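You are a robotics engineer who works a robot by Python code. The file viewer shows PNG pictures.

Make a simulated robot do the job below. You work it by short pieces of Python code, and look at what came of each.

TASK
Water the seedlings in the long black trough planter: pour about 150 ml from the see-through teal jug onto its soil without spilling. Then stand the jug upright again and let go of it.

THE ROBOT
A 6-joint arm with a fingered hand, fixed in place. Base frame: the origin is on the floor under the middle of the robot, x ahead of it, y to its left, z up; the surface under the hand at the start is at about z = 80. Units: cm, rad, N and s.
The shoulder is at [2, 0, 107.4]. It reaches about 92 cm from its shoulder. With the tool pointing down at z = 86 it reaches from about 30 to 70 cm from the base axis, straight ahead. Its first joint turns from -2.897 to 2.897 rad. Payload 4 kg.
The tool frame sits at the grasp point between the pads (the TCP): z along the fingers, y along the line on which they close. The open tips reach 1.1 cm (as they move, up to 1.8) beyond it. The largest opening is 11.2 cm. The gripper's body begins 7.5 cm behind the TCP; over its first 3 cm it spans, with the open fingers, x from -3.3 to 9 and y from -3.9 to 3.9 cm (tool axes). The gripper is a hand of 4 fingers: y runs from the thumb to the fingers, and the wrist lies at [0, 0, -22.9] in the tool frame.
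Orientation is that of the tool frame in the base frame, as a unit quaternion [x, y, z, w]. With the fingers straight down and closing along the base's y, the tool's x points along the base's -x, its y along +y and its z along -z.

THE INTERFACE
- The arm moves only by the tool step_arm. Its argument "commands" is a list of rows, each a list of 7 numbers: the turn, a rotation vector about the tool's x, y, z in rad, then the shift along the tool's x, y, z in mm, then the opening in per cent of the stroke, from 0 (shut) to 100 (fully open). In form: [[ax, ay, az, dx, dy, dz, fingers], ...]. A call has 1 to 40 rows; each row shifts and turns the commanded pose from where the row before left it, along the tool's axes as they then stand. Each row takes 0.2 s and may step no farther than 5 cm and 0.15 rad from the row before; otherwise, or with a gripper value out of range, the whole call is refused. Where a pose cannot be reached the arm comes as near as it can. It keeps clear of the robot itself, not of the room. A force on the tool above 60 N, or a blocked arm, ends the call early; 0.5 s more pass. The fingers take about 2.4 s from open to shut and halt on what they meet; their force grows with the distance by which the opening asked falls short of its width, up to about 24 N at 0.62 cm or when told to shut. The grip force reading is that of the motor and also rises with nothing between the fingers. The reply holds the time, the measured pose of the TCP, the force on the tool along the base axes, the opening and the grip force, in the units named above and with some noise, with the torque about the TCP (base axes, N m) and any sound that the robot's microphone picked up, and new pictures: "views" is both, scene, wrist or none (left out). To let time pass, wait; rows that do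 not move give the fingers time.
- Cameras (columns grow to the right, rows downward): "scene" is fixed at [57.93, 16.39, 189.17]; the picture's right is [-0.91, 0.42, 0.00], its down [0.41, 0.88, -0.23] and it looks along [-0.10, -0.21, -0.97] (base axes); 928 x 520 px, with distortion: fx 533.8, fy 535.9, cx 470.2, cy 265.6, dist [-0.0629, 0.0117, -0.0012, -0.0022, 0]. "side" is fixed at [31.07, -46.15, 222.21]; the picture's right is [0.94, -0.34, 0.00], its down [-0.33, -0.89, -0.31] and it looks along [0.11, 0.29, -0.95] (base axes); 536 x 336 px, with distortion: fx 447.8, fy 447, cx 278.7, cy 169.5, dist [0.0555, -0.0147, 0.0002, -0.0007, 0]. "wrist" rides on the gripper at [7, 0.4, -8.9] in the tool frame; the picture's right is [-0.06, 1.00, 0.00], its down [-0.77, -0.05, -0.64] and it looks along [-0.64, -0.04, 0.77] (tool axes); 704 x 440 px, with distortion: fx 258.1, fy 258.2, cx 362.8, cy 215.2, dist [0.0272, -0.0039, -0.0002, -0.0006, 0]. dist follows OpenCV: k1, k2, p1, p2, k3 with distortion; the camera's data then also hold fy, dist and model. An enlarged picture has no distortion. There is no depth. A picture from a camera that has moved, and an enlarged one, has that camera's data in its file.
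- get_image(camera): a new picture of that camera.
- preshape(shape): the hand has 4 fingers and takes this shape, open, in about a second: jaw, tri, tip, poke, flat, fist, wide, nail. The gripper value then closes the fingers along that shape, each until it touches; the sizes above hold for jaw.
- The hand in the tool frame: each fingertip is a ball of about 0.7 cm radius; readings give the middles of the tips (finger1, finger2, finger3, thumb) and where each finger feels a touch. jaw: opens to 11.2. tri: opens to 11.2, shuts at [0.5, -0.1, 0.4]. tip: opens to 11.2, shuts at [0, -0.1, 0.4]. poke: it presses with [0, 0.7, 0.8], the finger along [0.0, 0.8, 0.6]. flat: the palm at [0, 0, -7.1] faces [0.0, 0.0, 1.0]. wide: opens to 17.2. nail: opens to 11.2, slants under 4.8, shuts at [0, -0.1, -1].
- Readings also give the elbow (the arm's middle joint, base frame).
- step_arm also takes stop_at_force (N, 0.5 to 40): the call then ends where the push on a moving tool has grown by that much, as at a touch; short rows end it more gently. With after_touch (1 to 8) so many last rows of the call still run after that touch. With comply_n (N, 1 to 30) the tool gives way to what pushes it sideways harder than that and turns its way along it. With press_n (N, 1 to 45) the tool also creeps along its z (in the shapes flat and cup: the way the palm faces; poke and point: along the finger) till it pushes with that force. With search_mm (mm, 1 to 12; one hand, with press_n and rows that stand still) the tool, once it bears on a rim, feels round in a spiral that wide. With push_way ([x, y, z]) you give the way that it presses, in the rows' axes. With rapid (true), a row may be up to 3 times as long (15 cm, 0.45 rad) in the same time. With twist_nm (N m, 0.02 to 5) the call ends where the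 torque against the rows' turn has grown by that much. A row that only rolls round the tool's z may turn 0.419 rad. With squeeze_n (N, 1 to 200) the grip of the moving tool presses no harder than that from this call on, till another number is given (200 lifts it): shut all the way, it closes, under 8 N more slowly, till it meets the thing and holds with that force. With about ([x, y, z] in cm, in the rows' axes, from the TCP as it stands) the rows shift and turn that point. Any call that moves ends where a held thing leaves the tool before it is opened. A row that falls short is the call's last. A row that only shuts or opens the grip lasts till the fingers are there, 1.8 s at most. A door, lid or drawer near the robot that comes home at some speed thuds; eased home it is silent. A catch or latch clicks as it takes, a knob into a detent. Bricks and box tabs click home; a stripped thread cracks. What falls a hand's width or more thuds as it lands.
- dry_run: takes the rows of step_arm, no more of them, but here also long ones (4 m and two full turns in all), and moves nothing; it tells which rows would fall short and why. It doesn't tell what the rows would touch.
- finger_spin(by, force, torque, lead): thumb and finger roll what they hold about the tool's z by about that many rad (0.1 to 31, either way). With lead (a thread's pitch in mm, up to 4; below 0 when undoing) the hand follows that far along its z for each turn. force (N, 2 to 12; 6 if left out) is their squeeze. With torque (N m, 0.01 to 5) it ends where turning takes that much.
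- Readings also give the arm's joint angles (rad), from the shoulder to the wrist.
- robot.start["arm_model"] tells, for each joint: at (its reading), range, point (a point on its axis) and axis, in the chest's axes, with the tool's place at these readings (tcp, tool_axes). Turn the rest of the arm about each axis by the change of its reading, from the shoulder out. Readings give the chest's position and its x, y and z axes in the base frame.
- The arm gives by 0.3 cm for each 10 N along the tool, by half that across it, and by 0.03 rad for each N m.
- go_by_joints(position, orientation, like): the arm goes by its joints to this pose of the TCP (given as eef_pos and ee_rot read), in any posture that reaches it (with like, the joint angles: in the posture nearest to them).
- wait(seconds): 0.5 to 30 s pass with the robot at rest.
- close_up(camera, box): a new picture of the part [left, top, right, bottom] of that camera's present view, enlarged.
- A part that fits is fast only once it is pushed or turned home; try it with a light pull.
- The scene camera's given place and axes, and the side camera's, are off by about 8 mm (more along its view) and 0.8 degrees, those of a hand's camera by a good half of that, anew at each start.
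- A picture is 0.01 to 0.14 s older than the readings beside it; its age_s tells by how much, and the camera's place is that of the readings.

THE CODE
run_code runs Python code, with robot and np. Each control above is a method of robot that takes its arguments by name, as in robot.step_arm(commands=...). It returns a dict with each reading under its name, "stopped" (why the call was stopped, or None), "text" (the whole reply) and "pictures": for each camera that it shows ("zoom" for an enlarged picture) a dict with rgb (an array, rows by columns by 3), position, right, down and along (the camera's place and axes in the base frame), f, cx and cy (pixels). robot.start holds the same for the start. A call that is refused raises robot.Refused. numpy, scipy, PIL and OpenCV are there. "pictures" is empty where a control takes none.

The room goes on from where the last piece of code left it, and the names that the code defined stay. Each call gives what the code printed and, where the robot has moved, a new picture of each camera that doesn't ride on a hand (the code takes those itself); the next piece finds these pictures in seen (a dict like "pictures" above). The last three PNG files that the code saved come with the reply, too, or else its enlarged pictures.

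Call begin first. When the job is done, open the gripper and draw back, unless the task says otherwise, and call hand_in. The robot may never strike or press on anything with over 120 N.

Request:
begin()

```text
The code runs in /workdir/runs/start0.
clock: 0.0
eef_pos: [41.83, 2.33, 117.59]
ee_rot: [0.0, 1.0, 0.0, -0.001]
ft_force: [0.1, 0.1, 0.8]
moment: [0.0, 0.0, 0.0]
width: 11.2
gripper_force: 0.0
shape: jaw
fingertips: [[1.9, 6.18, 0.56], [-0.03, 6.17, 0.51], [-1.88, 6.24, 0.48], [-0.01, -6.38, 0.27]]
joint angles: [-0.061, 0.161, 0.0, 1.688, -0.002, 1.295, -1.51]
elbow: [11.9, 0.66, 145.3]
chest position: [-0.0, 0.11, 107.36]
chest axes: [[1.0, 0.0, 0.0], [0.0, 1.0, 0.0], [0.0, 0.0, 1.0]]
at 0 s; pictures: scene, side
```

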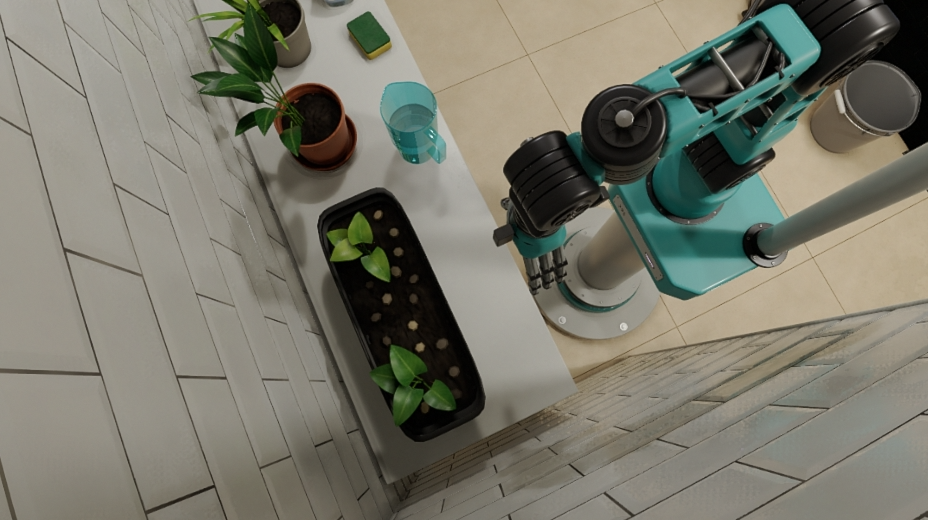

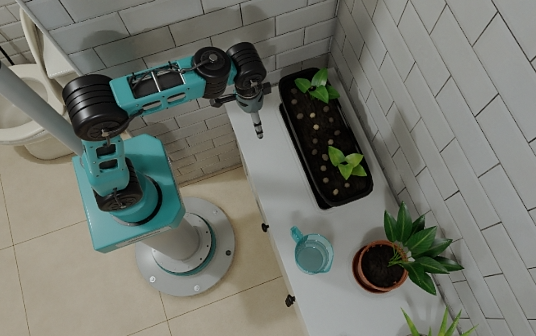

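```python
import json
from PIL import Image
print({k:v for k,v in robot.start.items() if k not in ('pictures','text')})
for k,p in robot.start['pictures'].items():
    print(k,{a:b for a,b in p.items() if a!='rgb'})
a=robot.close_up(camera='scene',box=[350,60,480,190])
Image.fromarray(a['pictures']['zoom']['rgb']).save('a.png')
print({k:v for k,v in a['pictures']['zoom'].items() if k!='rgb'}, a['pictures']['zoom']['rgb'].shape)
b=robot.close_up(camera='side',box=[275,210,355,290])
Image.fromarray(b['pictures']['zoom']['rgb']).save('b.png')
print({k:v for k,v in b['pictures']['zoom'].items() if k!='rgb'}, b['pictures']['zoom']['rgb'].shape)
c=robot.get_image(camera='wrist')
Image.fromarray(c['pictures']['wrist']['rgb']).save('c.png')
print(c['text'])
```

```text
{'stopped': None, 'clock': 0.0, 'eef_pos': [41.83, 2.33, 117.59], 'ee_rot': [0.0, 1.0, 0.0, -0.001], 'ft_force': [0.1, 0.1, 0.8], 'moment': [0.0, 0.0, 0.0], 'width': 11.2, 'gripper_force': 0.0, 'shape': 'jaw', 'fingertips': [[1.9, 6.18, 0.56], [-0.03, 6.17, 0.51], [-1.88, 6.24, 0.48], [-0.01, -6.38, 0.27]], 'joint angles': [-0.061, 0.161, 0.0, 1.688, -0.002, 1.295, -1.51], 'elbow': [11.9, 0.66, 145.3], 'chest position': [-0.0, 0.11, 107.36], 'chest axes': [[1.0, 0.0, 0.0], [0.0, 1.0, 0.0], [0.0, 0.0, 1.0]], 'arm_model': {'at': [-0.06039, 0.1597, 0.0, 1.68686, -0.00105, 1.29503, -1.50936], 'range': [[-2.86234, 2.86234], [-1.46608, 2.05949], [0.0, 0.0], [0.03491, 2.56563], [-1.46608, 1.46608], [-2.00713, 2.00713], [-3.00197, 3.00197]], 'point': [[2.0, 0.0, -16.47], [2.0, 0.0, 0.0], [3.85, 0.11, 11.51], [11.84, 0.59, 37.76], [34.36, 1.96, 35.25], [41.81, 2.42, 33.13], [41.81, 2.42, 26.13]], 'axis': [[0.0, 0.0, -1.0], [-0.0603, 0.9982, 0.0], [0.0, 0.0, 0.0], [-0.0603, 0.9982, 0.0], [-0.2719, -0.0164, -0.9622], [-0.0614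, 0.9981, 0.0003], [-0.0001, 0.0003, -1.0]], 'slides': [False, False, False, False, False, False, False], 'tcp': [41.81, 2.42, 10.26], 'tool_axes': [[-1.0, 0.0001, 0.0001], [0.0001, 1.0, 0.0003], [-0.0001, 0.0003, -1.0]]}}
scene {'position': array([ 57.93,  16.39, 189.17]), 'right': array([-0.9089,  0.4171,  0.    ]), 'down': array([ 0.4056,  0.8839, -0.2329]), 'along': array([-0.0971, -0.2117, -0.9725]), 'f': 533.8, 'cx': 470.2, 'cy': 265.6, 'fy': 535.9, 'dist': array([-0.0629,  0.0117, -0.0012, -0.0022,  0.    ]), 'model': 'radial', 'age_s': 0.072}
wrist {'position': array([ 34.93,   2.79, 126.61]), 'right': array([6.180e-02, 9.981e-01, 1.000e-04]), 'down': array([ 0.7659, -0.0475,  0.6413]), 'along': array([ 0.64  , -0.0397, -0.7673]), 'f': 258.1, 'cx': 362.8, 'cy': 215.2, 'fy': 258.2, 'dist': array([ 0.0272, -0.0039, -0.0002, -0.0006,  0.    ]), 'model': 'radial', 'age_s': 0.022}
side {'position': array([ 31.07, -46.15, 222.21]), 'right': array([ 0.9387, -0.3447,  0.    ]), 'down': array([-0.3277, -0.8923, -0.3106]), 'along': array([ 0.1071,  0.2916, -0.9505]), 'f': 447.8, 'cx': 278.7, 'cy': 169.5, 'fy': 447.0, 'dist': array([ 0.0555, -0.0147,  0.0002, -0.0007,  0.    ]), 'model': 'radial', 'age_s': 0.09}
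{'position': array([ 57.93,  16.39, 189.17]), 'right': array([-0.9089,  0.4171,  0.    ]), 'down': array([ 0.4056,  0.8839, -0.2329]), 'along': array([-0.0971, -0.2117, -0.9725]), 'f': 2106.3, 'cx': 683.2, 'cy': 815.8, 'age_s': 0.072} (518, 928, 3)
{'position': array([ 31.07, -46.15, 222.21]), 'right': array([ 0.9387, -0.3447,  0.    ]), 'down': array([-0.3277, -0.8923, -0.3106]), 'along': array([ 0.1071,  0.2916, -0.9505]), 'f': 1864.3, 'cx': 116.9, 'cy': -168.7, 'age_s': 0.09} (332, 536, 3)
taken
at 0 s; pictures: a.png, b.png, c.png
```

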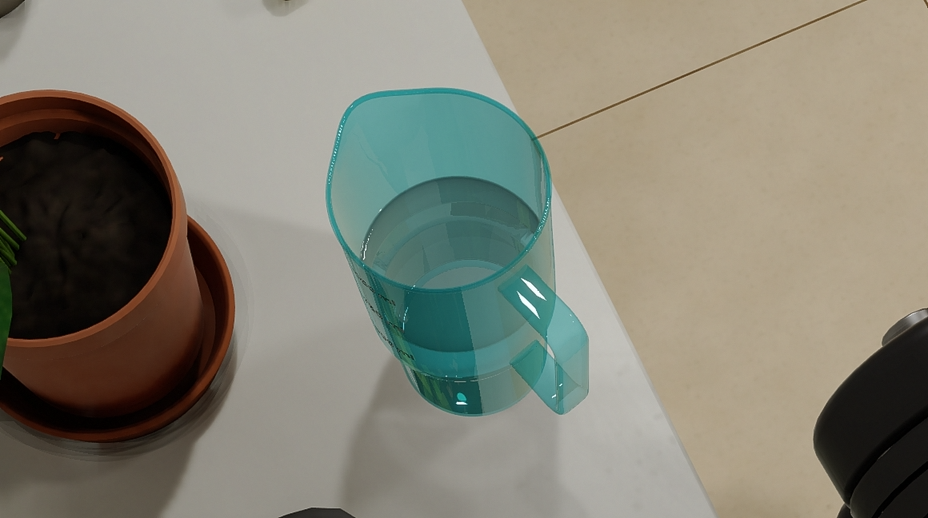

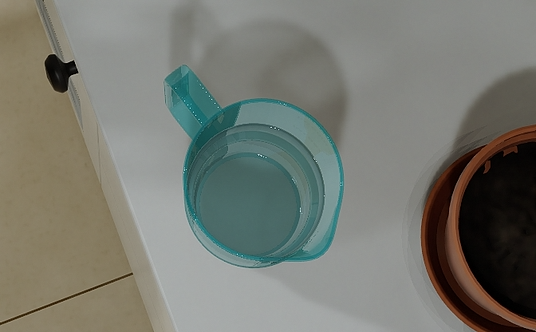

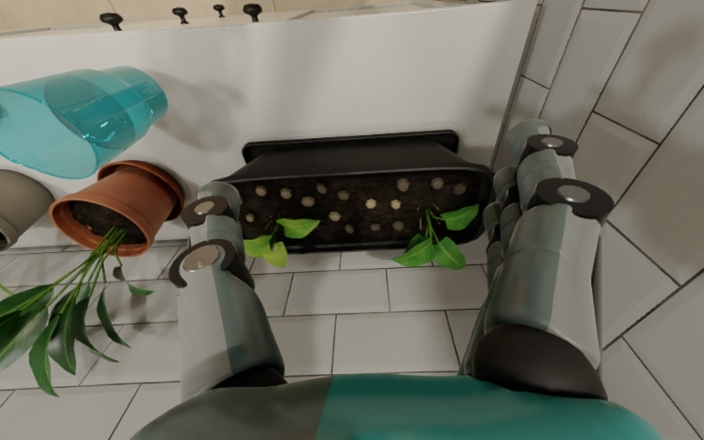

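```python
import cv2
from scipy.spatial.transform import Rotation as Rot
np.set_printoptions(precision=3,suppress=True,linewidth=150)
def ray(p,u,v):
    f=p['f'];fy=p.get('fy',f)
    if 'dist' in p and p['dist'] is not None:
        K=np.array([[f,0,p['cx']],[0,fy,p['cy']],[0,0,1.]])
        x,y=cv2.undistortPoints(np.array([[[u,v]]],float),K,np.array(p['dist'],float))[0,0]
    else: x,y=(u-p['cx'])/f,(v-p['cy'])/fy
    d=x*np.array(p['right'])+y*np.array(p['down'])+np.array(p['along'])
    return np.array(p['position'],float),d/np.linalg.norm(d)
def atz(p,u,v,z):
    o,d=ray(p,u,v);return o+d*(z-o[2])/d[2]
def tri(*obs):
    A=np.zeros((3,3));b=np.zeros(3);rs=[]
    for p,u,v in obs:
        o,d=ray(p,u,v);M=np.eye(3)-np.outer(d,d);A+=M;b+=M@o;rs.append((o,M))
    X=np.linalg.solve(A,b)
    return X,[round(float(np.linalg.norm(M@(X-o))),2) for o,M in rs]
def proj(p,X):
    X=np.atleast_2d(X)-np.array(p['position'])
    c=np.stack([X@np.array(p['right']),X@np.array(p['down']),X@np.array(p['along'])],1)
    f=p['f'];fy=p.get('fy',f)
    K=np.array([[f,0,p['cx']],[0,fy,p['cy']],[0,0,1.]])
    D=np.array(p['dist'],float) if p.get('dist') is not None else np.zeros(5)
    return cv2.projectPoints(c,np.zeros(3),np.zeros(3),K,D)[0][:,0]
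A=a['pictures']['zoom'];B=b['pictures']['zoom'];C=c['pictures']['wrist']
S0=robot.start['pictures']['scene'];D0=robot.start['pictures']['side']
print('spout',tri((A,356,98),(B,327,257)))
print('rimc',tri((A,440,190),(B,263,180)))
print('handle top out',tri((A,575,342),(B,175,72)))
print('base c',atz(A,470,355,80),atz(B,249,205,80))
for n,(u,v) in dict(a=(380,187),b=(318,215),c=(415,442),d=(486,405)).items(): print(n,atz(S0,u,v,93))
print('counter', atz(S0,578,392,80),atz(S0,388,484,80),atz(S0,388,0,80), atz(D0,305,335,80),atz(D0,225,105,80))
t=robot.close_up(camera='scene',box=[290,170,510,460]);T1=t['pictures']['zoom']
Image.fromarray(T1['rgb']).save('a.png')
t=robot.close_up(camera='side',box=[260,55,390,220]);T2=t['pictures']['zoom']
Image.fromarray(T2['rgb']).save('b.png')
t=robot.close_up(camera='wrist',box=[0,40,200,200]);T3=t['pictures']['zoom']
Image.fromarray(T3['rgb']).save('c.png')
```

```text
spout (array([ 48.056, -40.52 , 100.817]), [0.61, 0.61])
rimc (array([ 46.18 , -34.608, 100.506]), [0.75, 0.75])
handle top out (array([ 43.406, -25.761,  98.847]), [0.67, 0.67])
base c [ 46.814 -36.598  80.   ] [ 46.225 -33.749  80.   ]
a [ 57.634 -25.851  93.   ]
b [ 70.531 -25.576  93.   ]
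c [70.022 19.899 93.   ]
d [56.236 19.362 93.   ]
counter [38.196 25.251 80.   ] [79.547 25.412 80.   ] [ 37.576 -75.611  80.   ] [ 36.612 -53.687  80.   ] [37.66  26.283 80.   ]
at 0 s; pictures: a.png, b.png, c.png
```

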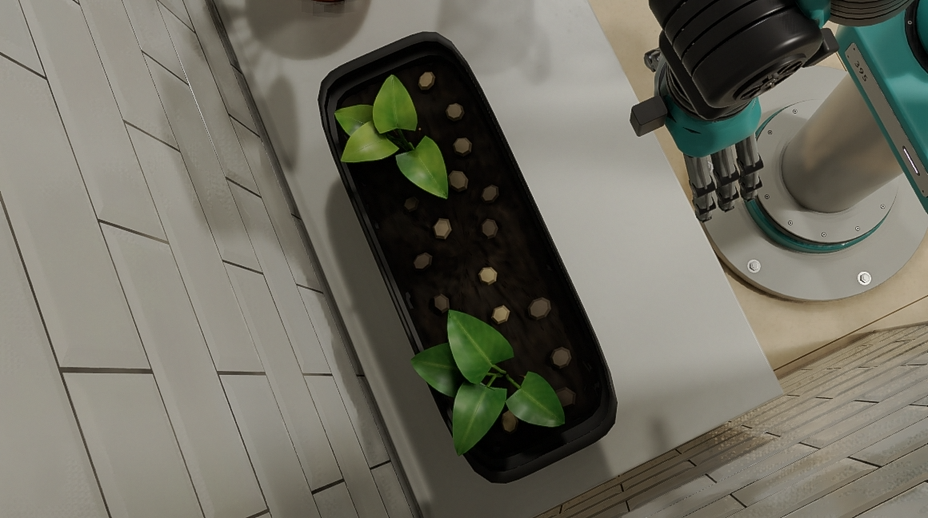

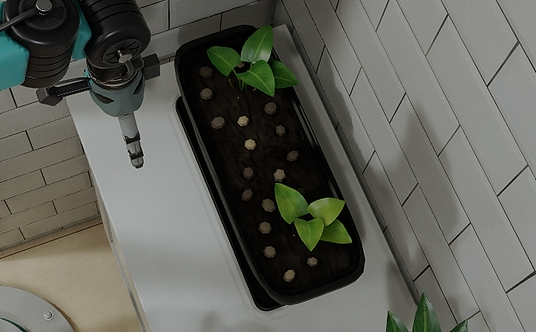

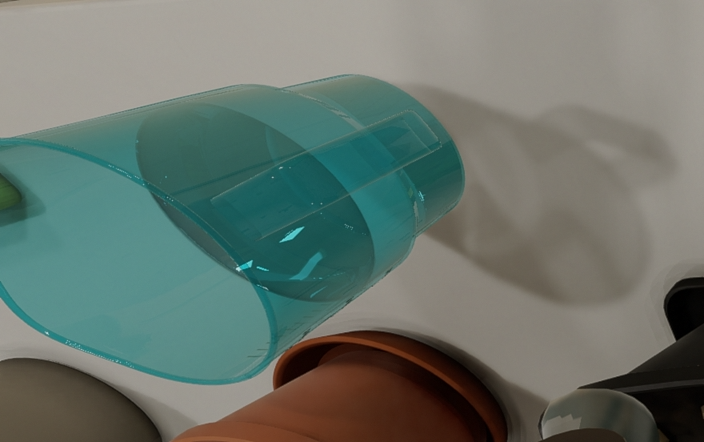

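```python
from scipy.optimize import least_squares
AM=robot.start['arm_model'];CH=np.array([0,0,107.36])
q0=np.array(AM['at']);PT=np.array(AM['point']);AX=np.array(AM['axis']);RG=np.array(AM['range'])
def fk(q,full=False):
    R=np.eye(3);t=np.zeros(3);pts=[]
    for i in range(7):
        pts.append(R@PT[i]+t+CH)
        if i==2: continue
        Ri=Rot.from_rotvec(AX[i]/np.linalg.norm(AX[i])*(q[i]-q0[i])).as_matrix()
        t=t+R@(PT[i]-Ri@PT[i]);R=R@Ri
    p=R@np.array(AM['tcp'])+t+CH;Rt=R@np.array(AM['tool_axes']).T
    return (p,Rt,np.array(pts)) if full else (p,Rt)
IDX=[0,1,3,4,5,6]
def ik(p,R,qi):
    def res(x):
        q=np.zeros(7);q[IDX]=x;pp,RR=fk(q)
        return np.r_[pp-p,30*Rot.from_matrix(RR@R.T).as_rotvec()]
    x0=np.clip(np.array(qi)[IDX],RG[IDX,0]+1e-3,RG[IDX,1]-1e-3)
    s=least_squares(res,x0,bounds=(RG[IDX,0],RG[IDX,1]))
    q=np.zeros(7);q[IDX]=s.x
    return q,np.linalg.norm(s.fun)
def Rtool(az,pitch,roll=0):
    # z at azimuth az (deg), pitch deg below level; x up at roll 0
    a,pp=np.radians(az),np.radians(pitch)
    z=np.array([np.cos(a)*np.cos(pp),np.sin(a)*np.cos(pp),-np.sin(pp)])
    x=np.array([np.cos(a)*np.sin(pp),np.sin(a)*np.sin(pp),np.cos(pp)])
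    R=np.stack([x,np.cross(z,x),z],1)
    return R@Rot.from_rotvec([0,0,np.radians(roll)]).as_matrix()
print(fk(robot.start['joint angles']))
for az in (-72,-55,-38,-20,0,18):
  for pitch in (0,20,40):
    best=None
    for qi in ([0.6,0.8,0,2,0,-1.2,1.5],[0.6,0.8,0,2,0.8,-1.2,1.5],[0.6,0.8,0,2,-0.8,-1.2,0.5],[0.6,0.8,0,2,0.5,0.5,1.5]):
        q,e=ik(np.array([46.3,-35,91]),Rtool(az,pitch),qi)
        if best is None or e<best[1]-1e-3: best=(q,e)
    print(az,pitch,best[0],round(best[1],2),fk(best[0],True)[2][5])
```

```text
(array([ 41.79 ,   2.456, 117.534]), array([[-1.   , -0.002, -0.003],
       [-0.002,  1.   ,  0.   ],
       [ 0.003,  0.   , -1.   ]]))
-72 0 [ 0.152  1.239  0.     1.86   1.466 -0.411  3.002] 4.4 [ 42.98  -14.096  93.471]
-72 20 [ 0.192  1.03   0.     2.08   1.162 -0.461  2.922] 0.0 [ 39.654 -14.562  98.821]
-72 40 [ 0.326  0.804  0.     2.03   0.685 -0.244  2.477] 0.0 [ 40.882 -18.339 105.7  ]
-55 0 [ 0.657  1.193  0.     2.19  -0.918 -1.956  0.69 ] 0.0 [ 33.18  -16.268  91.003]
-55 20 [ 0.302  1.018  0.     2.242  1.158 -0.893  2.888] 0.0 [ 33.969 -17.398  98.821]
-55 40 [ 0.461  0.746  0.     2.15   0.436 -0.52   2.135] 0.0 [ 36.249 -20.651 105.701]
-38 0 [ 0.668  1.111  0.     2.248  0.021 -1.789  1.591] 0.0 [ 28.277 -20.922  91.001]
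-38 20 [ 0.691  0.885  0.     2.296 -0.087 -1.26   1.478] 0.0 [ 29.364 -21.771  98.823]
-38 40 [ 0.673  0.718  0.     2.191 -0.009 -0.64   1.559] 0.0 [ 32.493 -24.216 105.701]
-20 0 [ 0.69   1.204  0.     2.177  0.982 -1.984  2.512] 0.0 [ 24.808 -27.182  91.   ]
-20 20 [ 1.049  1.019  0.     2.231 -1.162 -0.85   0.243] 0.0 [ 26.105 -27.654  98.825]
-20 40 [ 0.893  0.751  0.     2.142 -0.468 -0.498  0.963] 0.0 [ 29.838 -29.011 105.702]
0 0 [ 1.205  1.236  0.     1.895 -1.466 -0.343  0.046] 3.12 [ 24.19  -36.358  93.434]
0 20 [ 1.165  1.038  0.     2.021 -1.164 -0.349  0.228] 0.0 [ 24.81  -35.004  98.825]
0 40 [ 1.035  0.822  0.     1.985 -0.73  -0.158  0.605] 0.0 [ 28.783 -35.003 105.703]
18 0 [ 1.23   1.275  0.     1.651 -1.466 -0.024  0.218] 3.0 [ 24.947 -41.561  93.235]
18 20 [ 1.203  1.102  0.     1.733 -1.222  0.055  0.306] 0.0 [ 25.863 -41.644  98.825]
18 40 [ 1.093  0.906  0.     1.765 -0.876  0.181  0.465] 0.0 [ 29.641 -40.416 105.703]
at 0 s; pictures: none, as the robot has not moved
```

```python
ST={'r':robot.start,'g':100}
def pose(r=None):
    r=r or ST['r'];return np.array(r['eef_pos'],float),Rot.from_quat(r['ee_rot']).as_matrix()
def show(r):
    print({k:r.get(k) for k in ('clock','eef_pos','ee_rot','ft_force','moment','width','gripper_force','joint angles','stopped')})
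def rows_between(p0,R0,p1,R1,g,ds=2.0,da=0.08,ease=True):
    rv=Rot.from_matrix(R0.T@R1).as_rotvec()
    n=max(1,int(np.ceil(max(np.linalg.norm(p1-p0)/ds,np.linalg.norm(rv)/da)*(1.5 if ease else 1))))
    s=np.linspace(0,1,n+1)
    if ease: s=3*s**2-2*s**3
    return [(p0+(p1-p0)*k,R0@Rot.from_rotvec(rv*k).as_matrix()) for k in s[1:]]
def torows(p,R,path,g):
    rows=[]
    for pn,Rn in path:
        rows.append([*map(float,Rot.from_matrix(R.T@Rn).as_rotvec()),*map(float,10*R.T@(pn-p)),float(g)]);p,R=pn,Rn
    return rows
def run(rows,**kw):
    for i in range(0,len(rows),40):
        r=robot.step_arm(commands=rows[i:i+40],**kw);ST['r']=r
        if r['stopped']: print('STOPPED',r['text']);break
    return r
def check(path):
    q=np.array(ST['r']['joint angles']);worst=0;jump=0
    for p,R in path:
        qn,e=ik(p,R,q);worst=max(worst,e);jump=max(jump,np.abs(qn-q).max());q=qn
    return q,round(worst,2),round(jump,2)
def move(p1,R1=None,g=None,ds=2.5,da=0.1,**kw):
    p,R=pose();R1=R if R1 is None else R1;g=ST['g'] if g is None else g;ST['g']=g
    path=rows_between(p,R,np.array(p1,float),R1,g,ds,da)
    q,w,j=check(path)
    if w>0.3 or j>0.5: raise Exception(f'path bad {q} {w} {j}')
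    r=run(torows(p,R,path,g),**kw);show(r);return r
def snap(cam,name=None,box=None):
    r=robot.get_image(camera=cam) if box is None else robot.close_up(camera=cam,box=box)
    p=r['pictures'][cam if box is None else 'zoom']
    if name: Image.fromarray(p['rgb']).save(name)
    return p
move([39,-22,111],Rtool(-35,65,180))
W1=snap('wrist','a.png')
```

```text
{'clock': 3.7, 'eef_pos': [38.99, -22.02, 111.02], 'ee_rot': [0.294, 0.931, -0.064, 0.206], 'ft_force': [0.7, -0.6, -0.6], 'moment': [-0.02, 0.0, -0.02], 'width': 11.2, 'gripper_force': 0.1, 'joint angles': [0.506, 0.072, 0.0, 2.105, 0.051, 0.532, -1.497], 'stopped': None}
at 4 s; pictures: scene, side, a.png
```

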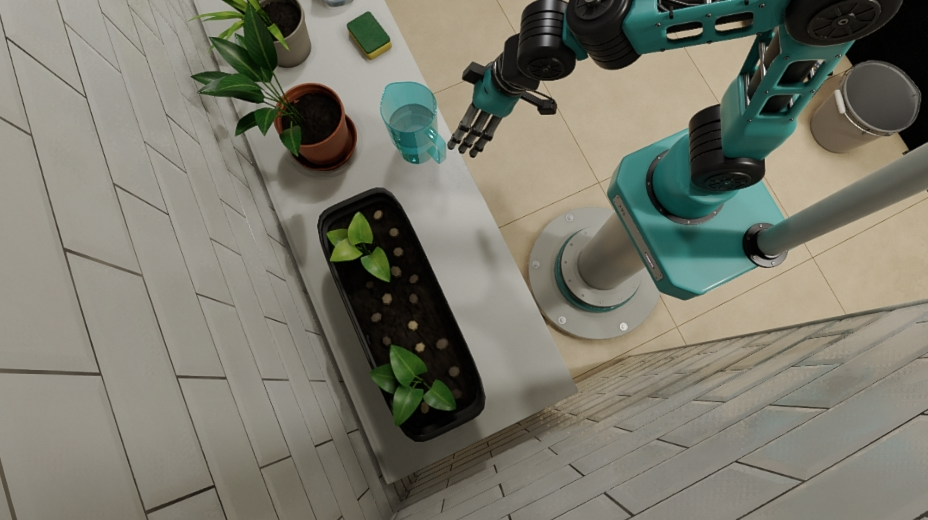

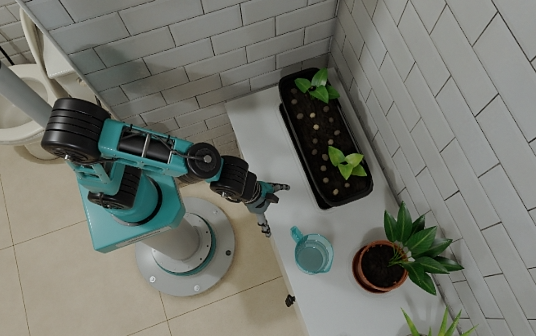

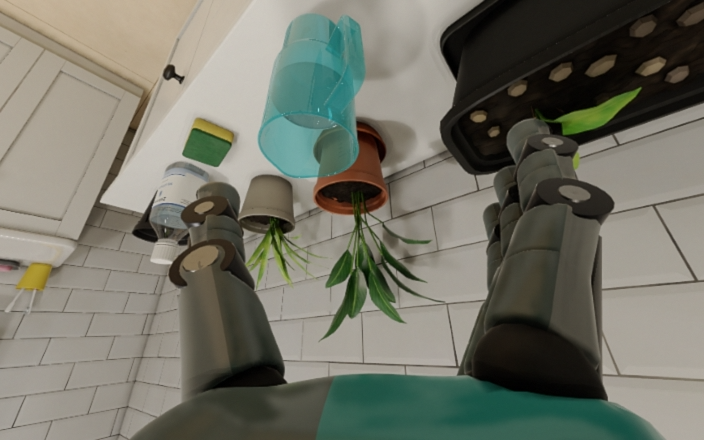

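```python
Z1=snap('wrist',None,[230,0,400,190]);Image.fromarray(Z1['rgb'][::-1,::-1]).save('a.png')
move([33,-36,110],Rtool(-10,55,180))
move([33,-38,95],Rtool(10,45,180))
W2=snap('wrist');Image.fromarray(W2['rgb'][::-1,::-1]).save('b.png')
```

```text
{'clock': 6.2, 'eef_pos': [33.05, -35.93, 109.99], 'ee_rot': [0.083, 0.95, -0.027, 0.299], 'ft_force': [0.1, 0.7, -0.4], 'moment': [-0.01, -0.03, 0.03], 'width': 11.2, 'gripper_force': 0.2, 'joint angles': [1.185, 0.248, 0.0, 2.007, -0.569, 0.456, -2.211], 'stopped': None}
{'clock': 8.6, 'eef_pos': [32.89, -38.04, 95.1], 'ee_rot': [-0.083, 0.919, 0.032, 0.384], 'ft_force': [-0.2, 0.4, 1.0], 'moment': [-0.02, 0.02, 0.0], 'width': 11.2, 'gripper_force': 0.0, 'joint angles': [1.353, 0.703, 0.0, 2.0, -0.827, 0.272, -2.8], 'stopped': None}
at 9 s; pictures: scene, side, a.png, b.png
```

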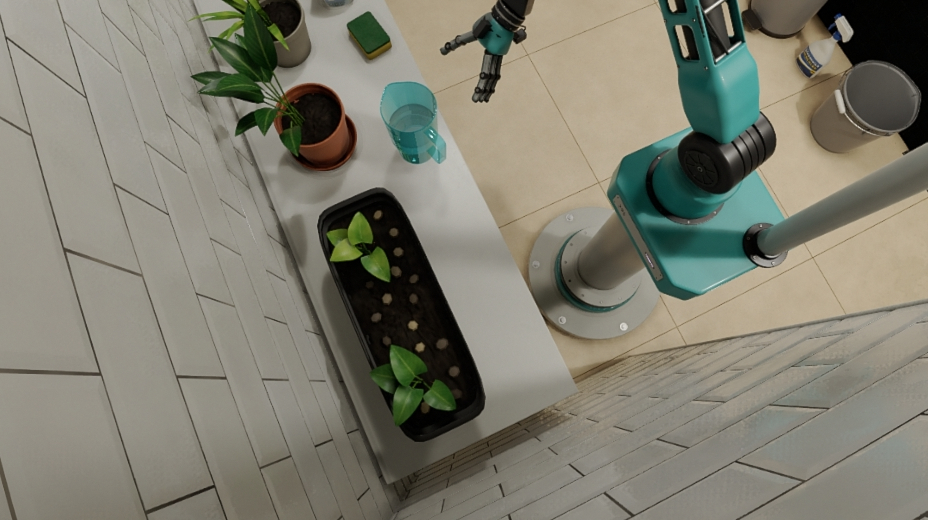

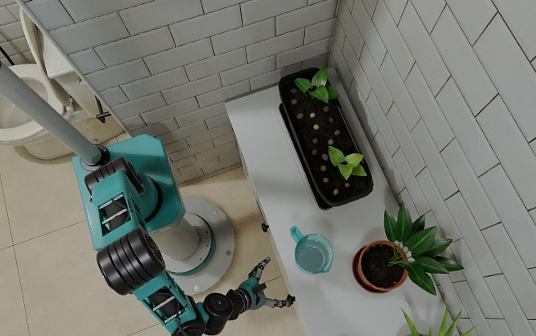

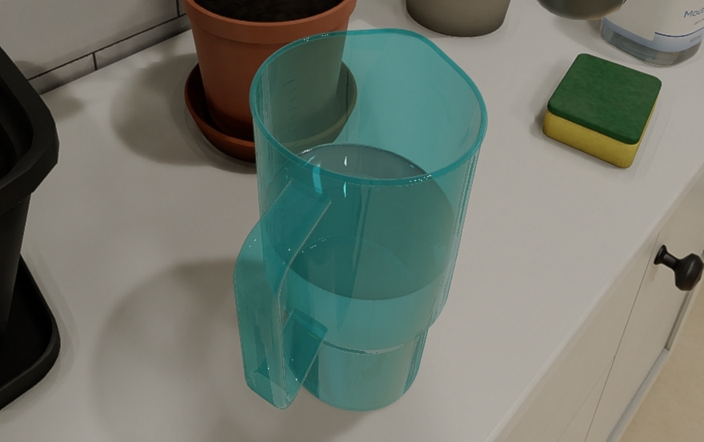

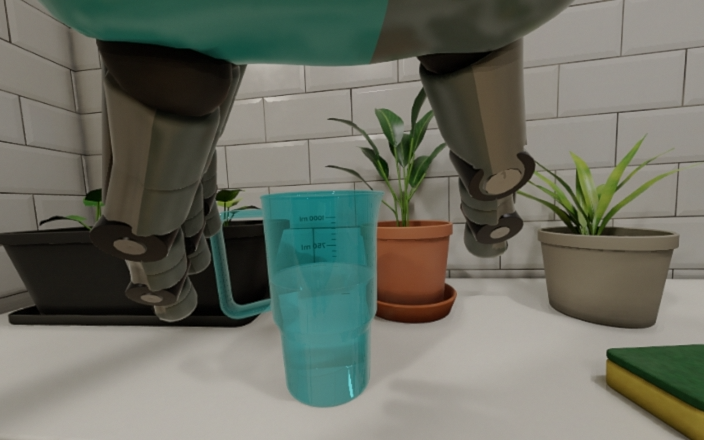

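```python
Z2=snap('wrist',None,[200,170,420,420]);Image.fromarray(Z2['rgb'][::-1,::-1]).save('a.png')
Z2=snap('wrist',None,[290,20,510,270]);Image.fromarray(Z2['rgb'][::-1,::-1]).save('a.png')
move([33,-30,92],Rtool(5,45,180))
W3=snap('wrist');Image.fromarray(W3['rgb'][::-1,::-1]).save('b.png')
u,v=proj(W3,[46,-33,90])[0];print(u,v)
Z3=snap('wrist',None,[int(u-110),int(v-115),int(u+110),int(v+115)]);Image.fromarray(Z3['rgb'][::-1,::-1]).save('c.png')
print(Z2['rgb'].shape,Z3['rgb'].shape)
```

```text
{'clock': 10.3, 'eef_pos': [33.15, -29.91, 92.04], 'ee_rot': [-0.041, 0.923, 0.016, 0.382], 'ft_force': [0.1, 0.0, 0.0], 'moment': [0.0, -0.06, -0.02], 'width': 11.2, 'gripper_force': 0.1, 'joint angles': [1.278, 0.672, 0.0, 2.342, -0.763, -0.052, -2.906], 'stopped': None}
323.44401805912923 204.3765721209779
(442, 704, 3) (442, 704, 3)
at 10 s; pictures: scene, side, a.png, b.png, c.png
```

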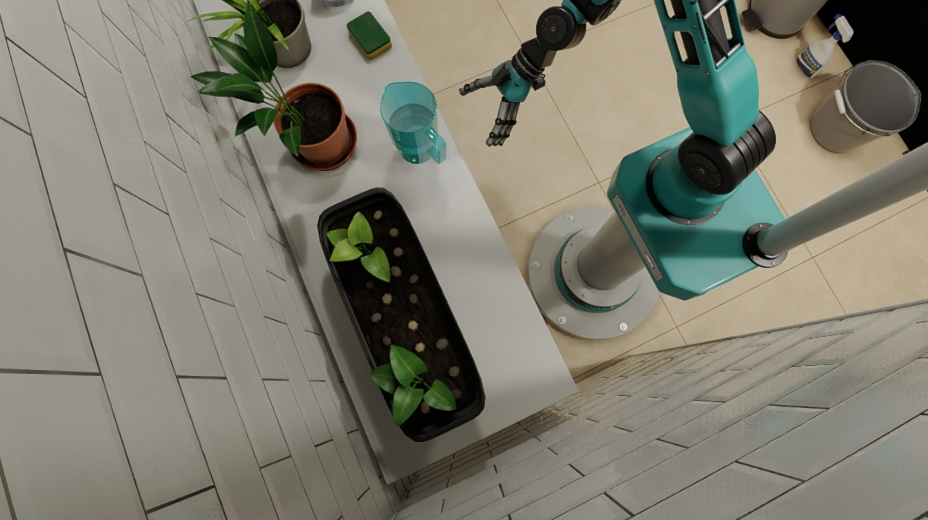

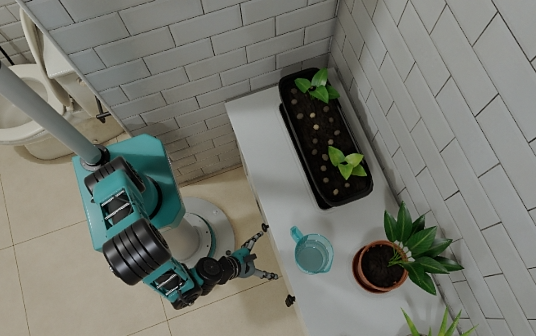

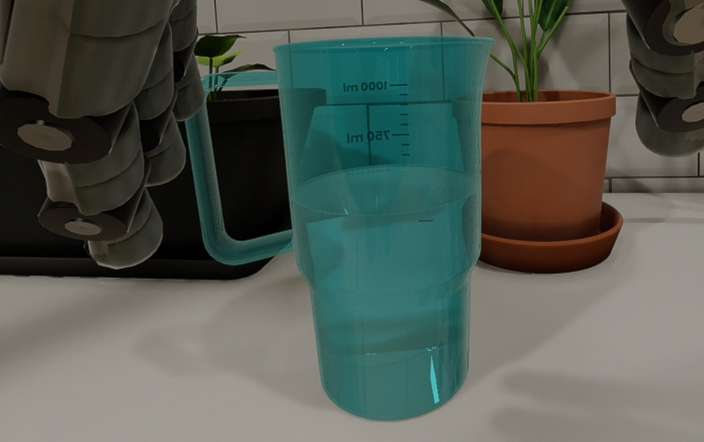

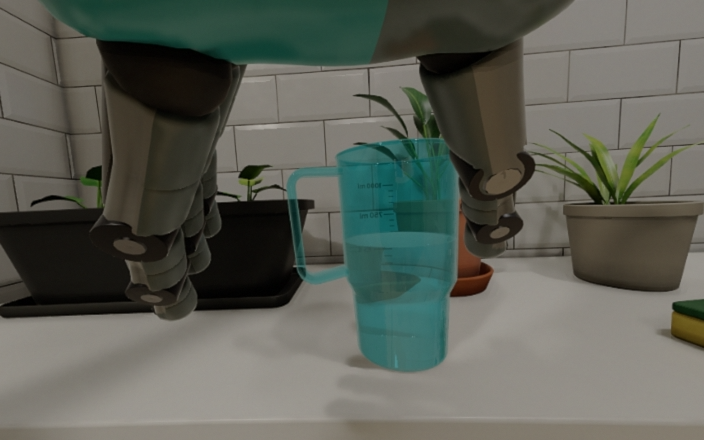

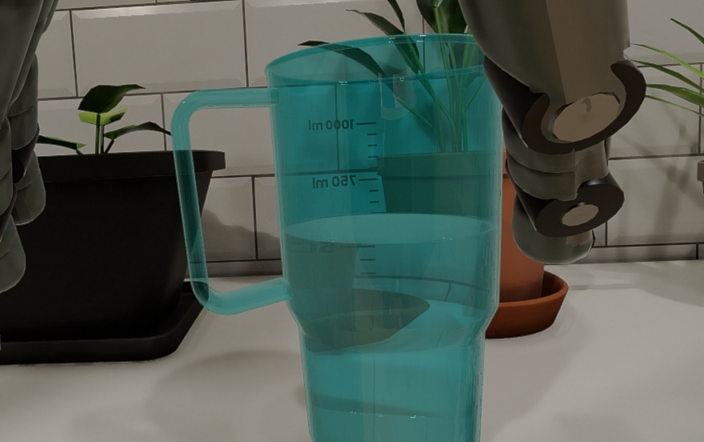

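```python
def F(p,u,v): 
    h,w=p['rgb'].shape[:2];return (p,w-1-u,h-1-v)
def circ_res(obs,c,z,r):
    th=np.linspace(0,2*np.pi,720);P=np.stack([c[0]+r*np.cos(th),c[1]+r*np.sin(th),np.full_like(th,z)],1)
    out=[]
    for ob in obs:
        o,d=ray(*ob);V=P-o;out.append(np.linalg.norm(V-np.outer(V@d,d),axis=1).min())
    return np.array(out)
def fitc(obs,x0):
    s=least_squares(lambda x:circ_res(obs,x[:2],x[2],x[3]),x0,diff_step=1e-4);return s.x,s.fun
rim=[F(Z1,*x) for x in [(250,100),(262,64),(290,42),(487,115),(470,155),(430,178),(380,185),(330,176),(280,147)]]+[F(Z2,*x) for x in [(274,47),(330,40),(380,37)]]+[F(Z3,*x) for x in [(265,70),(300,50),(350,39),(330,84)]]
print('rim',fitc(rim,[46,-35,99,5]))
base=[F(Z1,*x) for x in [(360,411),(395,402),(330,404)]]+[F(Z2,*x) for x in [(395,422),(350,414),(440,408),(465,385),(326,395)]]+[F(W3,*x) for x in [(405,371),(375,366),(435,366)]]
print('base',fitc(base,[46,-35,80,3.8]))
wat=[F(Z1,*x) for x in [(350,144),(400,156),(360,299),(420,287),(310,150)]]+[F(Z2,*x) for x in [(385,167),(385,220),(294,195),(478,185)]]+[F(Z3,*x) for x in [(390,213),(390,245),(286,229),(494,228)]]
print('water',fitc(wat,[46,-35,92,4.8]))
print('spout',tri(F(Z1,412,30),F(Z2,495,41)))
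print('1000',tri(F(Z2,407,85),F(Z3,376,123)),'750',tri(F(Z2,409,135),F(Z3,379,179)))
print('h bottom',tri(F(Z1,266,402),F(Z2,225,262),F(Z3,215,311)))
print('h top',tri(F(Z1,258,262),F(Z3,180,102)))
print('h root low',tri(F(Z1,308,330),F(Z2,293,241),F(Z3,288,290)))
print('h root up',tri(F(Z1,311,190),F(Z2,277,76),F(Z3,272,95)))
# silhouettes
for nm,Z,pts in [('Z2',Z2,[(278,80),(290,200),(298,262),(311,292),(321,380),(487,85),(481,200),(480,255),(470,285),(468,375)]),('Z3',Z3,[(272,110),(283,220),(289,300),(303,340),(310,435),(502,150),(500,230),(498,300),(485,340),(481,435)])]:
    for u,v in pts:
        o,d=ray(*F(Z,u,v));c0=np.array([46.3,-35]);t=(c0-o[:2])@d[:2]/(d[:2]@d[:2]);X=o+t*d
        print(nm,X,round(np.linalg.norm(X[:2]-c0),2))
```

```text
rim (array([ 45.562, -34.165,  97.328,   5.353]), array([0.038, 0.019, 0.005, 0.005, 0.028, 0.019, 0.056, 0.051, 0.036, 0.027, 0.035, 0.069, 0.175, 0.071, 0.028, 0.199]))
base (array([ 45.589, -34.429,  79.872,   4.413]), array([0.055, 0.011, 0.052, 0.106, 0.005, 0.058, 0.025, 0.146, 0.065, 0.035, 0.074]))
water (array([ 45.447, -34.436,  89.623,   4.818]), array([0.061, 0.09 , 0.097, 0.082, 0.032, 0.023, 0.076, 0.015, 0.1  , 0.113, 0.117, 0.051, 0.011]))
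spout (array([ 47.597, -40.435,  97.182]), [0.07, 0.07])
1000 (array([ 50.523, -35.008,  94.808]), [0.02, 0.02]) 750 (array([ 50.215, -35.051,  91.657]), [0.02, 0.02])
h bottom (array([ 43.259, -26.204,  86.327]), [0.43, 0.02, 0.44])
h top (array([ 43.079, -25.575,  95.668]), [0.08, 0.08])
h root low (array([ 44.054, -29.539,  87.043]), [0.43, 0.12, 0.33])
h root up (array([ 44.084, -29.366,  95.855]), [0.12, 0.04, 0.15])
Z2 [ 43.8   -29.492  95.647] 6.05
Z2 [ 43.931 -29.66   89.4  ] 5.84
Z2 [ 44.055 -29.826  86.014] 5.64
Z2 [ 44.391 -30.303  84.203] 5.07
Z2 [ 44.527 -30.511  79.112] 4.83
Z2 [ 46.218 -39.958  94.91 ] 4.96
Z2 [ 46.314 -39.473  88.666] 4.47
Z2 [ 46.338 -39.333  85.566] 4.33
Z2 [ 46.423 -38.733  83.791] 3.74
Z2 [ 46.452 -38.462  78.456] 3.47
Z3 [ 46.038 -29.383  95.441] 5.62
Z3 [ 46.118 -29.681  90.109] 5.32
Z3 [ 46.15  -29.808  86.085] 5.19
Z3 [ 46.284 -30.423  83.964] 4.58
Z3 [ 46.314 -30.587  78.917] 4.41
Z3 [ 44.48  -39.545  93.08 ] 4.9
Z3 [ 44.53  -39.469  89.5  ] 4.81
Z3 [ 44.58  -39.391  86.263] 4.72
Z3 [ 44.872 -38.905  84.278] 4.16
Z3 [ 44.971 -38.729  79.565] 3.96
at 10 s; pictures: none, as the robot has not moved
```

```python
p,R=pose()
def totool(pic,u,v,x,p=p,R=R):
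    o,d=ray(pic,u,v);o=R.T@(o-p);d=R.T@d;return o+d*(x-o[0])/d[0]
for n,(u,v),x in [('th j1',(200,259),1.0),('th j2',(204,208),0.85),('th tip',(217,195),0.0),('th base in',(285,382),0),('th base out',(182,390),0.5),('th in mid',(253,290),0),('f j1',(576,192),2.9),('f j2',(552,141),2.7),('f tip',(528,135),1.9),('f base in',(470,372),1.9),('f in mid',(492,270),1.9),('f base out',(604,385),2.4)]:
    print(n,totool(W3,u,v,x))
S=seen['scene'];u,v=proj(S,p+R@[0,0,-9])[0]
z=snap('scene','a.png',[int(u-70),max(0,int(v-70)),int(u+70),int(v+70)])
S=seen['side'];u,v=proj(S,p+R@[0,0,-9])[0]
z=snap('side','b.png',[int(u-50),max(0,int(v-45)),int(u+50),int(v+45)])
JC=np.array([45.55,-34.35])
for az in (-5,5,11,17,25,35,46):
  for pitch in (5,10,15,20):
    q,e=ik(np.r_[JC,90.5],Rtool(az,pitch),[1.2,1.1,0,1.7,-1.2,0,0.3])
    print(az,pitch,q,round(e,2))
```

```text
th j1 [ 1.    -5.15  -3.439]
th j2 [ 0.85  -6.488 -0.536]
th tip [ 0.    -7.278  1.644]
th base in [ 0.    -1.941 -6.625]
th base out [ 0.5   -4.077 -6.866]
th in mid [ 0.    -3.618 -3.98 ]
f j1 [ 2.9    5.509 -3.464]
f j2 [ 2.7    6.793 -0.161]
f tip [1.9   7.366 2.191]
f base in [ 1.9    1.932 -7.156]
f in mid [ 1.9    3.125 -5.014]
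f base out [ 2.4    3.638 -7.514]
-5 5 [ 1.199  1.216  0.     2.033 -1.466 -0.449 -0.05 ] 1.87
-5 10 [ 1.194  1.196  0.     2.088 -1.447 -0.479 -0.071] 0.0
-5 15 [ 1.179  1.119  0.     2.108 -1.32  -0.485  0.041] 0.0
-5 20 [ 1.157  1.043  0.     2.119 -1.187 -0.476  0.164] 0.0
5 5 [ 1.234  1.247  0.     1.908 -1.466 -0.246  0.013] 0.56
5 10 [ 1.227  1.192  0.     1.945 -1.389 -0.252  0.05 ] 0.0
5 15 [ 1.212  1.124  0.     1.97  -1.288 -0.249  0.119] 0.0
5 20 [ 1.192  1.058  0.     1.986 -1.184 -0.237  0.195] 0.0
11 5 [ 1.245  1.263  0.     1.808 -1.466 -0.126  0.083] 0.23
11 10 [ 1.238  1.203  0.     1.845 -1.382 -0.122  0.118] 0.0
11 15 [ 1.224  1.138  0.     1.874 -1.289 -0.114  0.167] 0.0
11 20 [ 1.205  1.075  0.     1.894 -1.195 -0.101  0.222] 0.0
17 5 [ 1.248  1.276  0.     1.7   -1.466 -0.011  0.167] 0.43
17 10 [ 1.243  1.222  0.     1.733 -1.393  0.002  0.189] 0.0
17 15 [ 1.23   1.159  0.     1.766 -1.306  0.014  0.22 ] 0.0
17 20 [ 1.212  1.099  0.     1.792 -1.218  0.029  0.256] 0.0
25 5 [ 1.241  1.285  0.     1.574 -1.466  0.122  0.268] 1.53
25 10 [ 1.241  1.263  0.     1.561 -1.436  0.155  0.297] 0.0
25 15 [ 1.23   1.201  0.     1.603 -1.352  0.173  0.305] 0.0
25 20 [ 1.214  1.142  0.     1.638 -1.267  0.192  0.318] 0.0
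35 5 [ 1.223  1.286  0.     1.471 -1.466  0.254  0.344] 3.79
35 10 [ 1.223  1.286  0.     1.411 -1.466  0.299  0.397] 1.75
35 15 [ 1.219  1.281  0.     1.35  -1.459  0.35   0.457] 0.0
35 20 [ 1.206  1.219  0.     1.403 -1.372  0.378  0.438] 0.0
46 5 [ 1.199  1.281  0.     1.41  -1.466  0.378  0.371] 6.81
46 10 [ 1.196  1.279  0.     1.352 -1.466  0.419  0.417] 4.97
46 15 [ 1.19   1.278  0.     1.287 -1.466  0.466  0.472] 3.26
46 20 [ 1.182  1.276  0.     1.217 -1.466  0.519  0.534] 1.69
at 10 s; pictures: a.png, b.png
```

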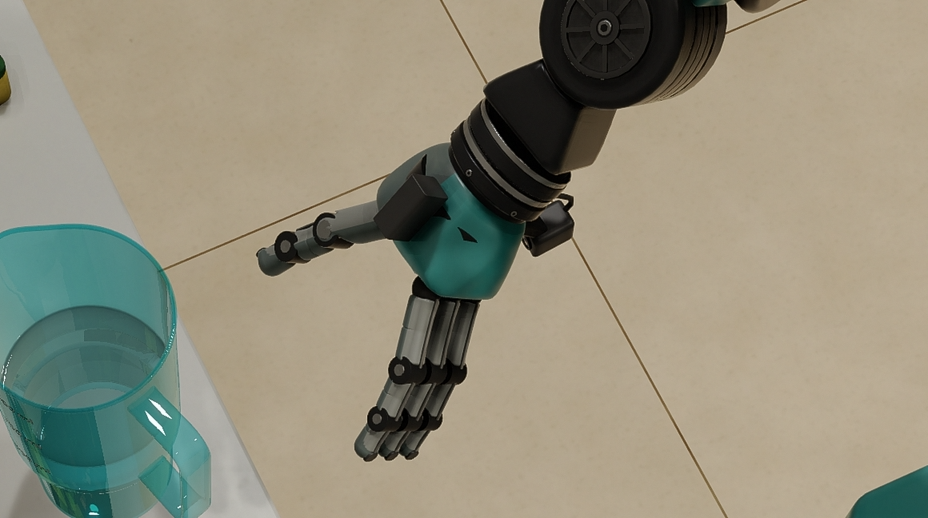

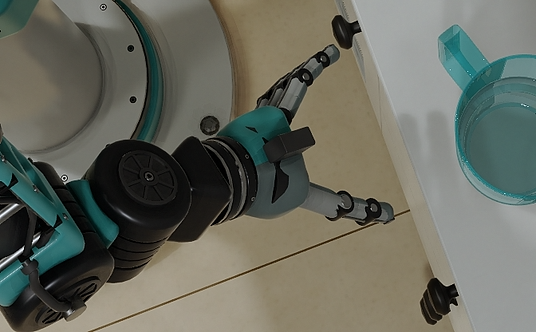

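```python
VIEWS=[]
def view(name=None,flip=False):
    r=robot.wait(seconds=0.5);ST['r']=r
    w=snap('wrist');VIEWS.append(w)
    if name: Image.fromarray(w['rgb'][::-1,::-1] if flip else w['rgb']).save(name)
    return w
view()
move([32,-33,108],Rtool(-10,55,180));view()
move([44,-12,113],Rtool(-5,70,180));V1=view('a.png',True)
move([46,4,113],Rtool(0,75,180));V2=view('b.png',True)
move([56,-3,116],Rtool(0,100,180));V3=view('c.png',True)
```

```text
{'clock': 13.1, 'eef_pos': [32.01, -33.01, 108.02], 'ee_rot': [0.086, 0.951, -0.025, 0.296], 'ft_force': [0.2, -0.2, 0.3], 'moment': [0.01, -0.03, 0.02], 'width': 11.2, 'gripper_force': 0.0, 'joint angles': [1.175, 0.209, 0.0, 2.142, -0.541, 0.379, -2.255], 'stopped': None}
{'clock': 16.9, 'eef_pos': [43.92, -12.0, 113.11], 'ee_rot': [0.043, 0.984, -0.007, 0.174], 'ft_force': [-0.6, -0.2, 0.1], 'moment': [-0.02, 0.0, -0.03], 'width': 11.2, 'gripper_force': 0.0, 'joint angles': [0.346, 0.103, 0.0, 1.965, -0.117, 0.73, -1.735], 'stopped': None}
{'clock': 19.9, 'eef_pos': [46.27, 3.88, 112.84], 'ee_rot': [0.002, 0.991, -0.001, 0.134], 'ft_force': [0.5, -0.1, -0.9], 'moment': [-0.01, 0.0, 0.01], 'width': 11.2, 'gripper_force': 0.1, 'joint angles': [-0.112, 0.155, 0.0, 1.883, 0.045, 0.836, -1.494], 'stopped': None}
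{'clock': 22.5, 'eef_pos': [55.8, -2.94, 115.88], 'ee_rot': [-0.001, 0.996, -0.001, -0.089], 'ft_force': [1.1, -0.5, -0.1], 'moment': [0.03, 0.02, 0.0], 'width': 11.2, 'gripper_force': 0.1, 'joint angles': [0.059, 0.696, 0.0, 0.876, -0.073, 1.747, -1.559], 'stopped': None}
at 23 s; pictures: scene, side, a.png, b.png, c.png
```

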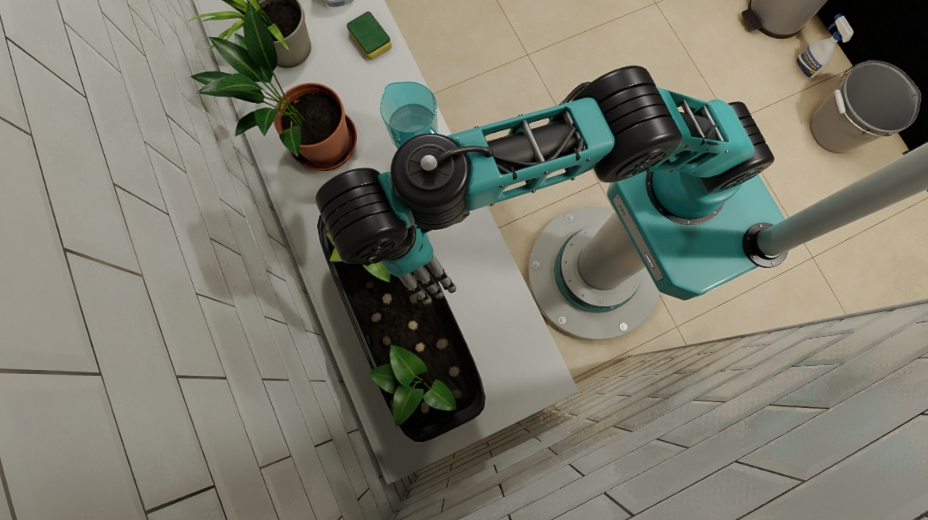

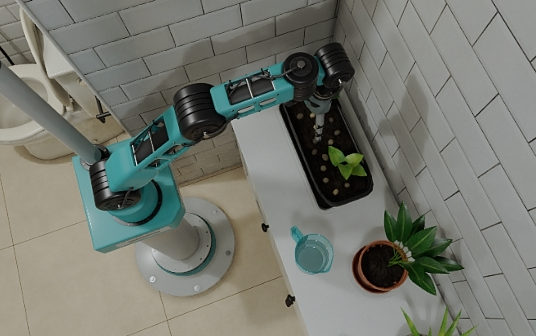

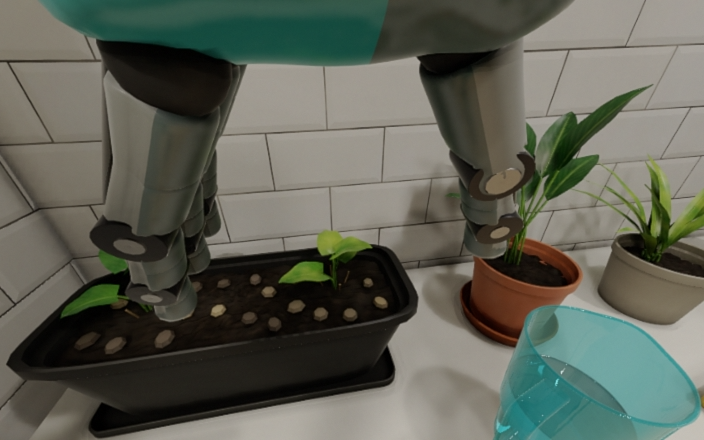

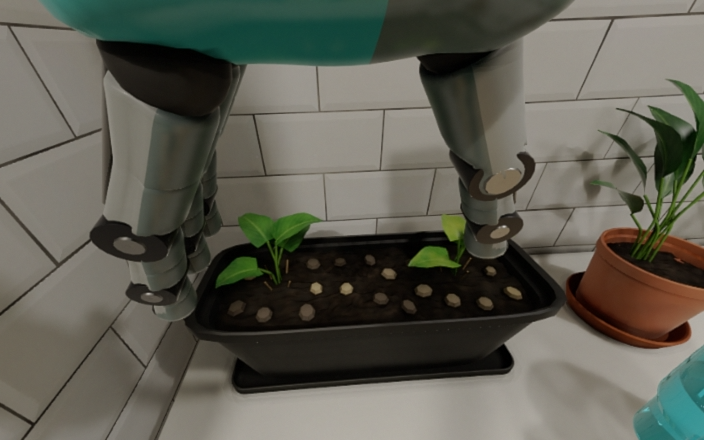

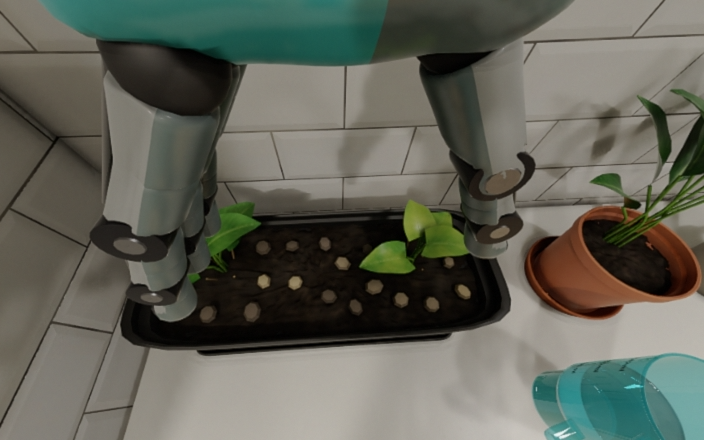

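```python
for rl in (90,270): 
    print(rl,check(rows_between(*pose(),np.array([55,-3,116.]),Rtool(0,90,rl),100)))
```

```text
90 (array([ 0.193,  0.683,  0.   ,  0.888, -1.203,  1.571, -2.132]), np.float64(0.0), np.float64(0.07))
270 (array([-0.08 ,  0.683,  0.   ,  0.888,  1.202,  1.571, -1.122]), np.float64(0.0), np.float64(0.08))
at 23 s; pictures: none, as the robot has not moved
```

```python
move([50,-3,114],Rtool(0,70,180));view()
for rl in (90,270): 
    print(rl,check(rows_between(*pose(),np.array([50,-3,114.]),Rtool(0,70,rl),100)))
```

```text
Traceback (most recent call last):
  File "code11", line 2, in <module>
    move([50,-3,114],Rtool(0,70,180));view()
    ~~~~^^^^^^^^^^^^^^^^^^^^^^^^^^^^^
  File "code4", line 32, in move
    if w>0.3 or j>0.5: raise Exception(f'path bad {q} {w} {j}')
                       ^^^^^^^^^^^^^^^^^^^^^^^^^^^^^^^^^^^^^^^^
Exception: path bad [ 0.246  0.664  0.     0.805 -1.466  1.499 -0.354] 9.81 0.86
at 23 s; pictures: none, as the robot has not moved
```

```python
def goj(p,R,like):
    q,e=ik(np.array(p,float),R,like);print('goal q',q,round(e,2));assert e<0.2
    r=robot.go_by_joints(position=list(map(float,p)),orientation=list(map(float,Rot.from_matrix(R).as_quat())),like=list(map(float,q)));ST['r']=r;show(r);return r
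goj([50,-3,115],Rtool(-3.5,72,180),[0.06,0.3,0,1.7,0,0.9,-1.57]);view()
for rl in (90,270): 
    print(rl,check(rows_between(*pose(),np.array([50,-3,115.]),Rtool(-3.5,72,rl),100)))
```

```text
goal q [ 0.063  0.208  0.     1.747 -0.001  0.872 -1.572] 0.0
{'clock': 25.0, 'eef_pos': [49.95, -3.08, 114.99], 'ee_rot': [0.029, 0.987, -0.006, 0.155], 'ft_force': [0.3, 1.2, -0.8], 'moment': [0.04, 0.01, 0.01], 'width': 11.2, 'gripper_force': 0.2, 'joint angles': [0.063, 0.209, 0.0, 1.747, 0.002, 0.876, -1.576], 'stopped': None}
90 (array([ 0.088,  0.218,  0.   ,  1.72 , -0.107,  0.903, -3.002]), np.float64(3.26), np.float64(0.08))
270 (array([ 0.063,  0.208,  0.   ,  1.746, -0.001,  0.873, -0.001]), np.float64(0.0), np.float64(0.08))
at 26 s; pictures: scene, side
```

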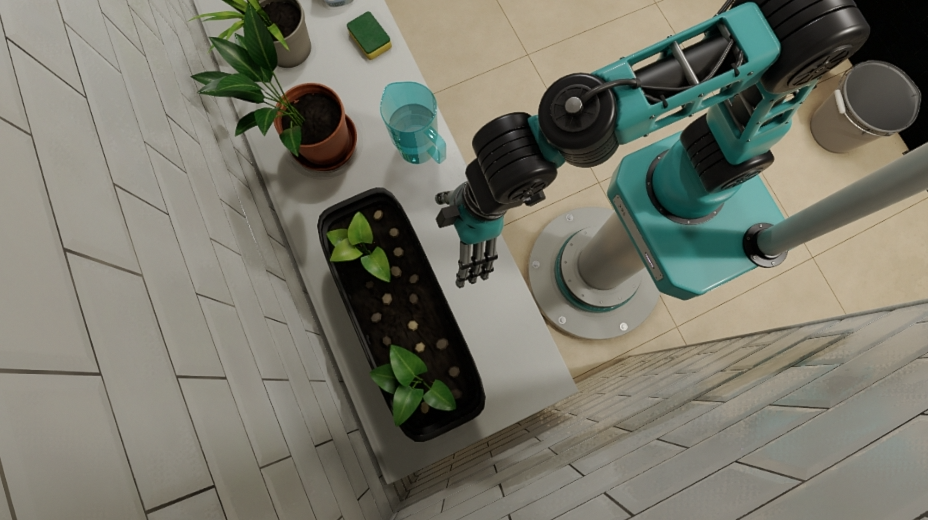

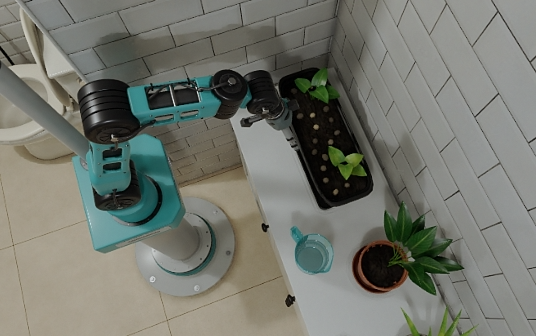

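```python
move([50,-3,115],Rtool(-3.5,72,270),da=0.14);V4=view('a.png')
move([55,-3,115],Rtool(-3.5,45,360),da=0.14);V5=view('b.png')
move([58,-3,112],Rtool(-3.5,25,360),da=0.14);V6=view('c.png')
```

```text
{'clock': 29.3, 'eef_pos': [50.11, -3.04, 115.04], 'ee_rot': [0.719, 0.676, 0.112, 0.117], 'ft_force': [0.4, -0.5, -0.3], 'moment': [0.03, -0.01, 0.05], 'width': 11.2, 'gripper_force': 0.1, 'joint angles': [0.063, 0.204, 0.0, 1.758, -0.005, 0.855, 0.002], 'stopped': None}
{'clock': 33.7, 'eef_pos': [54.94, -2.95, 115.08], 'ee_rot': [0.924, -0.029, 0.381, 0.014], 'ft_force': [-0.4, -0.7, 0.0], 'moment': [-0.02, -0.01, 0.02], 'width': 11.2, 'gripper_force': 0.2, 'joint angles': [0.045, 0.161, 0.0, 2.011, 0.017, 0.187, 1.58], 'stopped': None}
{'clock': 35.3, 'eef_pos': [58.02, -3.16, 111.93], 'ee_rot': [0.845, -0.027, 0.534, 0.015], 'ft_force': [-0.3, -0.7, -0.2], 'moment': [0.0, -0.02, 0.02], 'width': 11.2, 'gripper_force': 0.2, 'joint angles': [0.049, 0.283, 0.0, 2.22, 0.01, -0.49, 1.585], 'stopped': None}
at 36 s; pictures: scene, side, a.png, b.png, c.png
```

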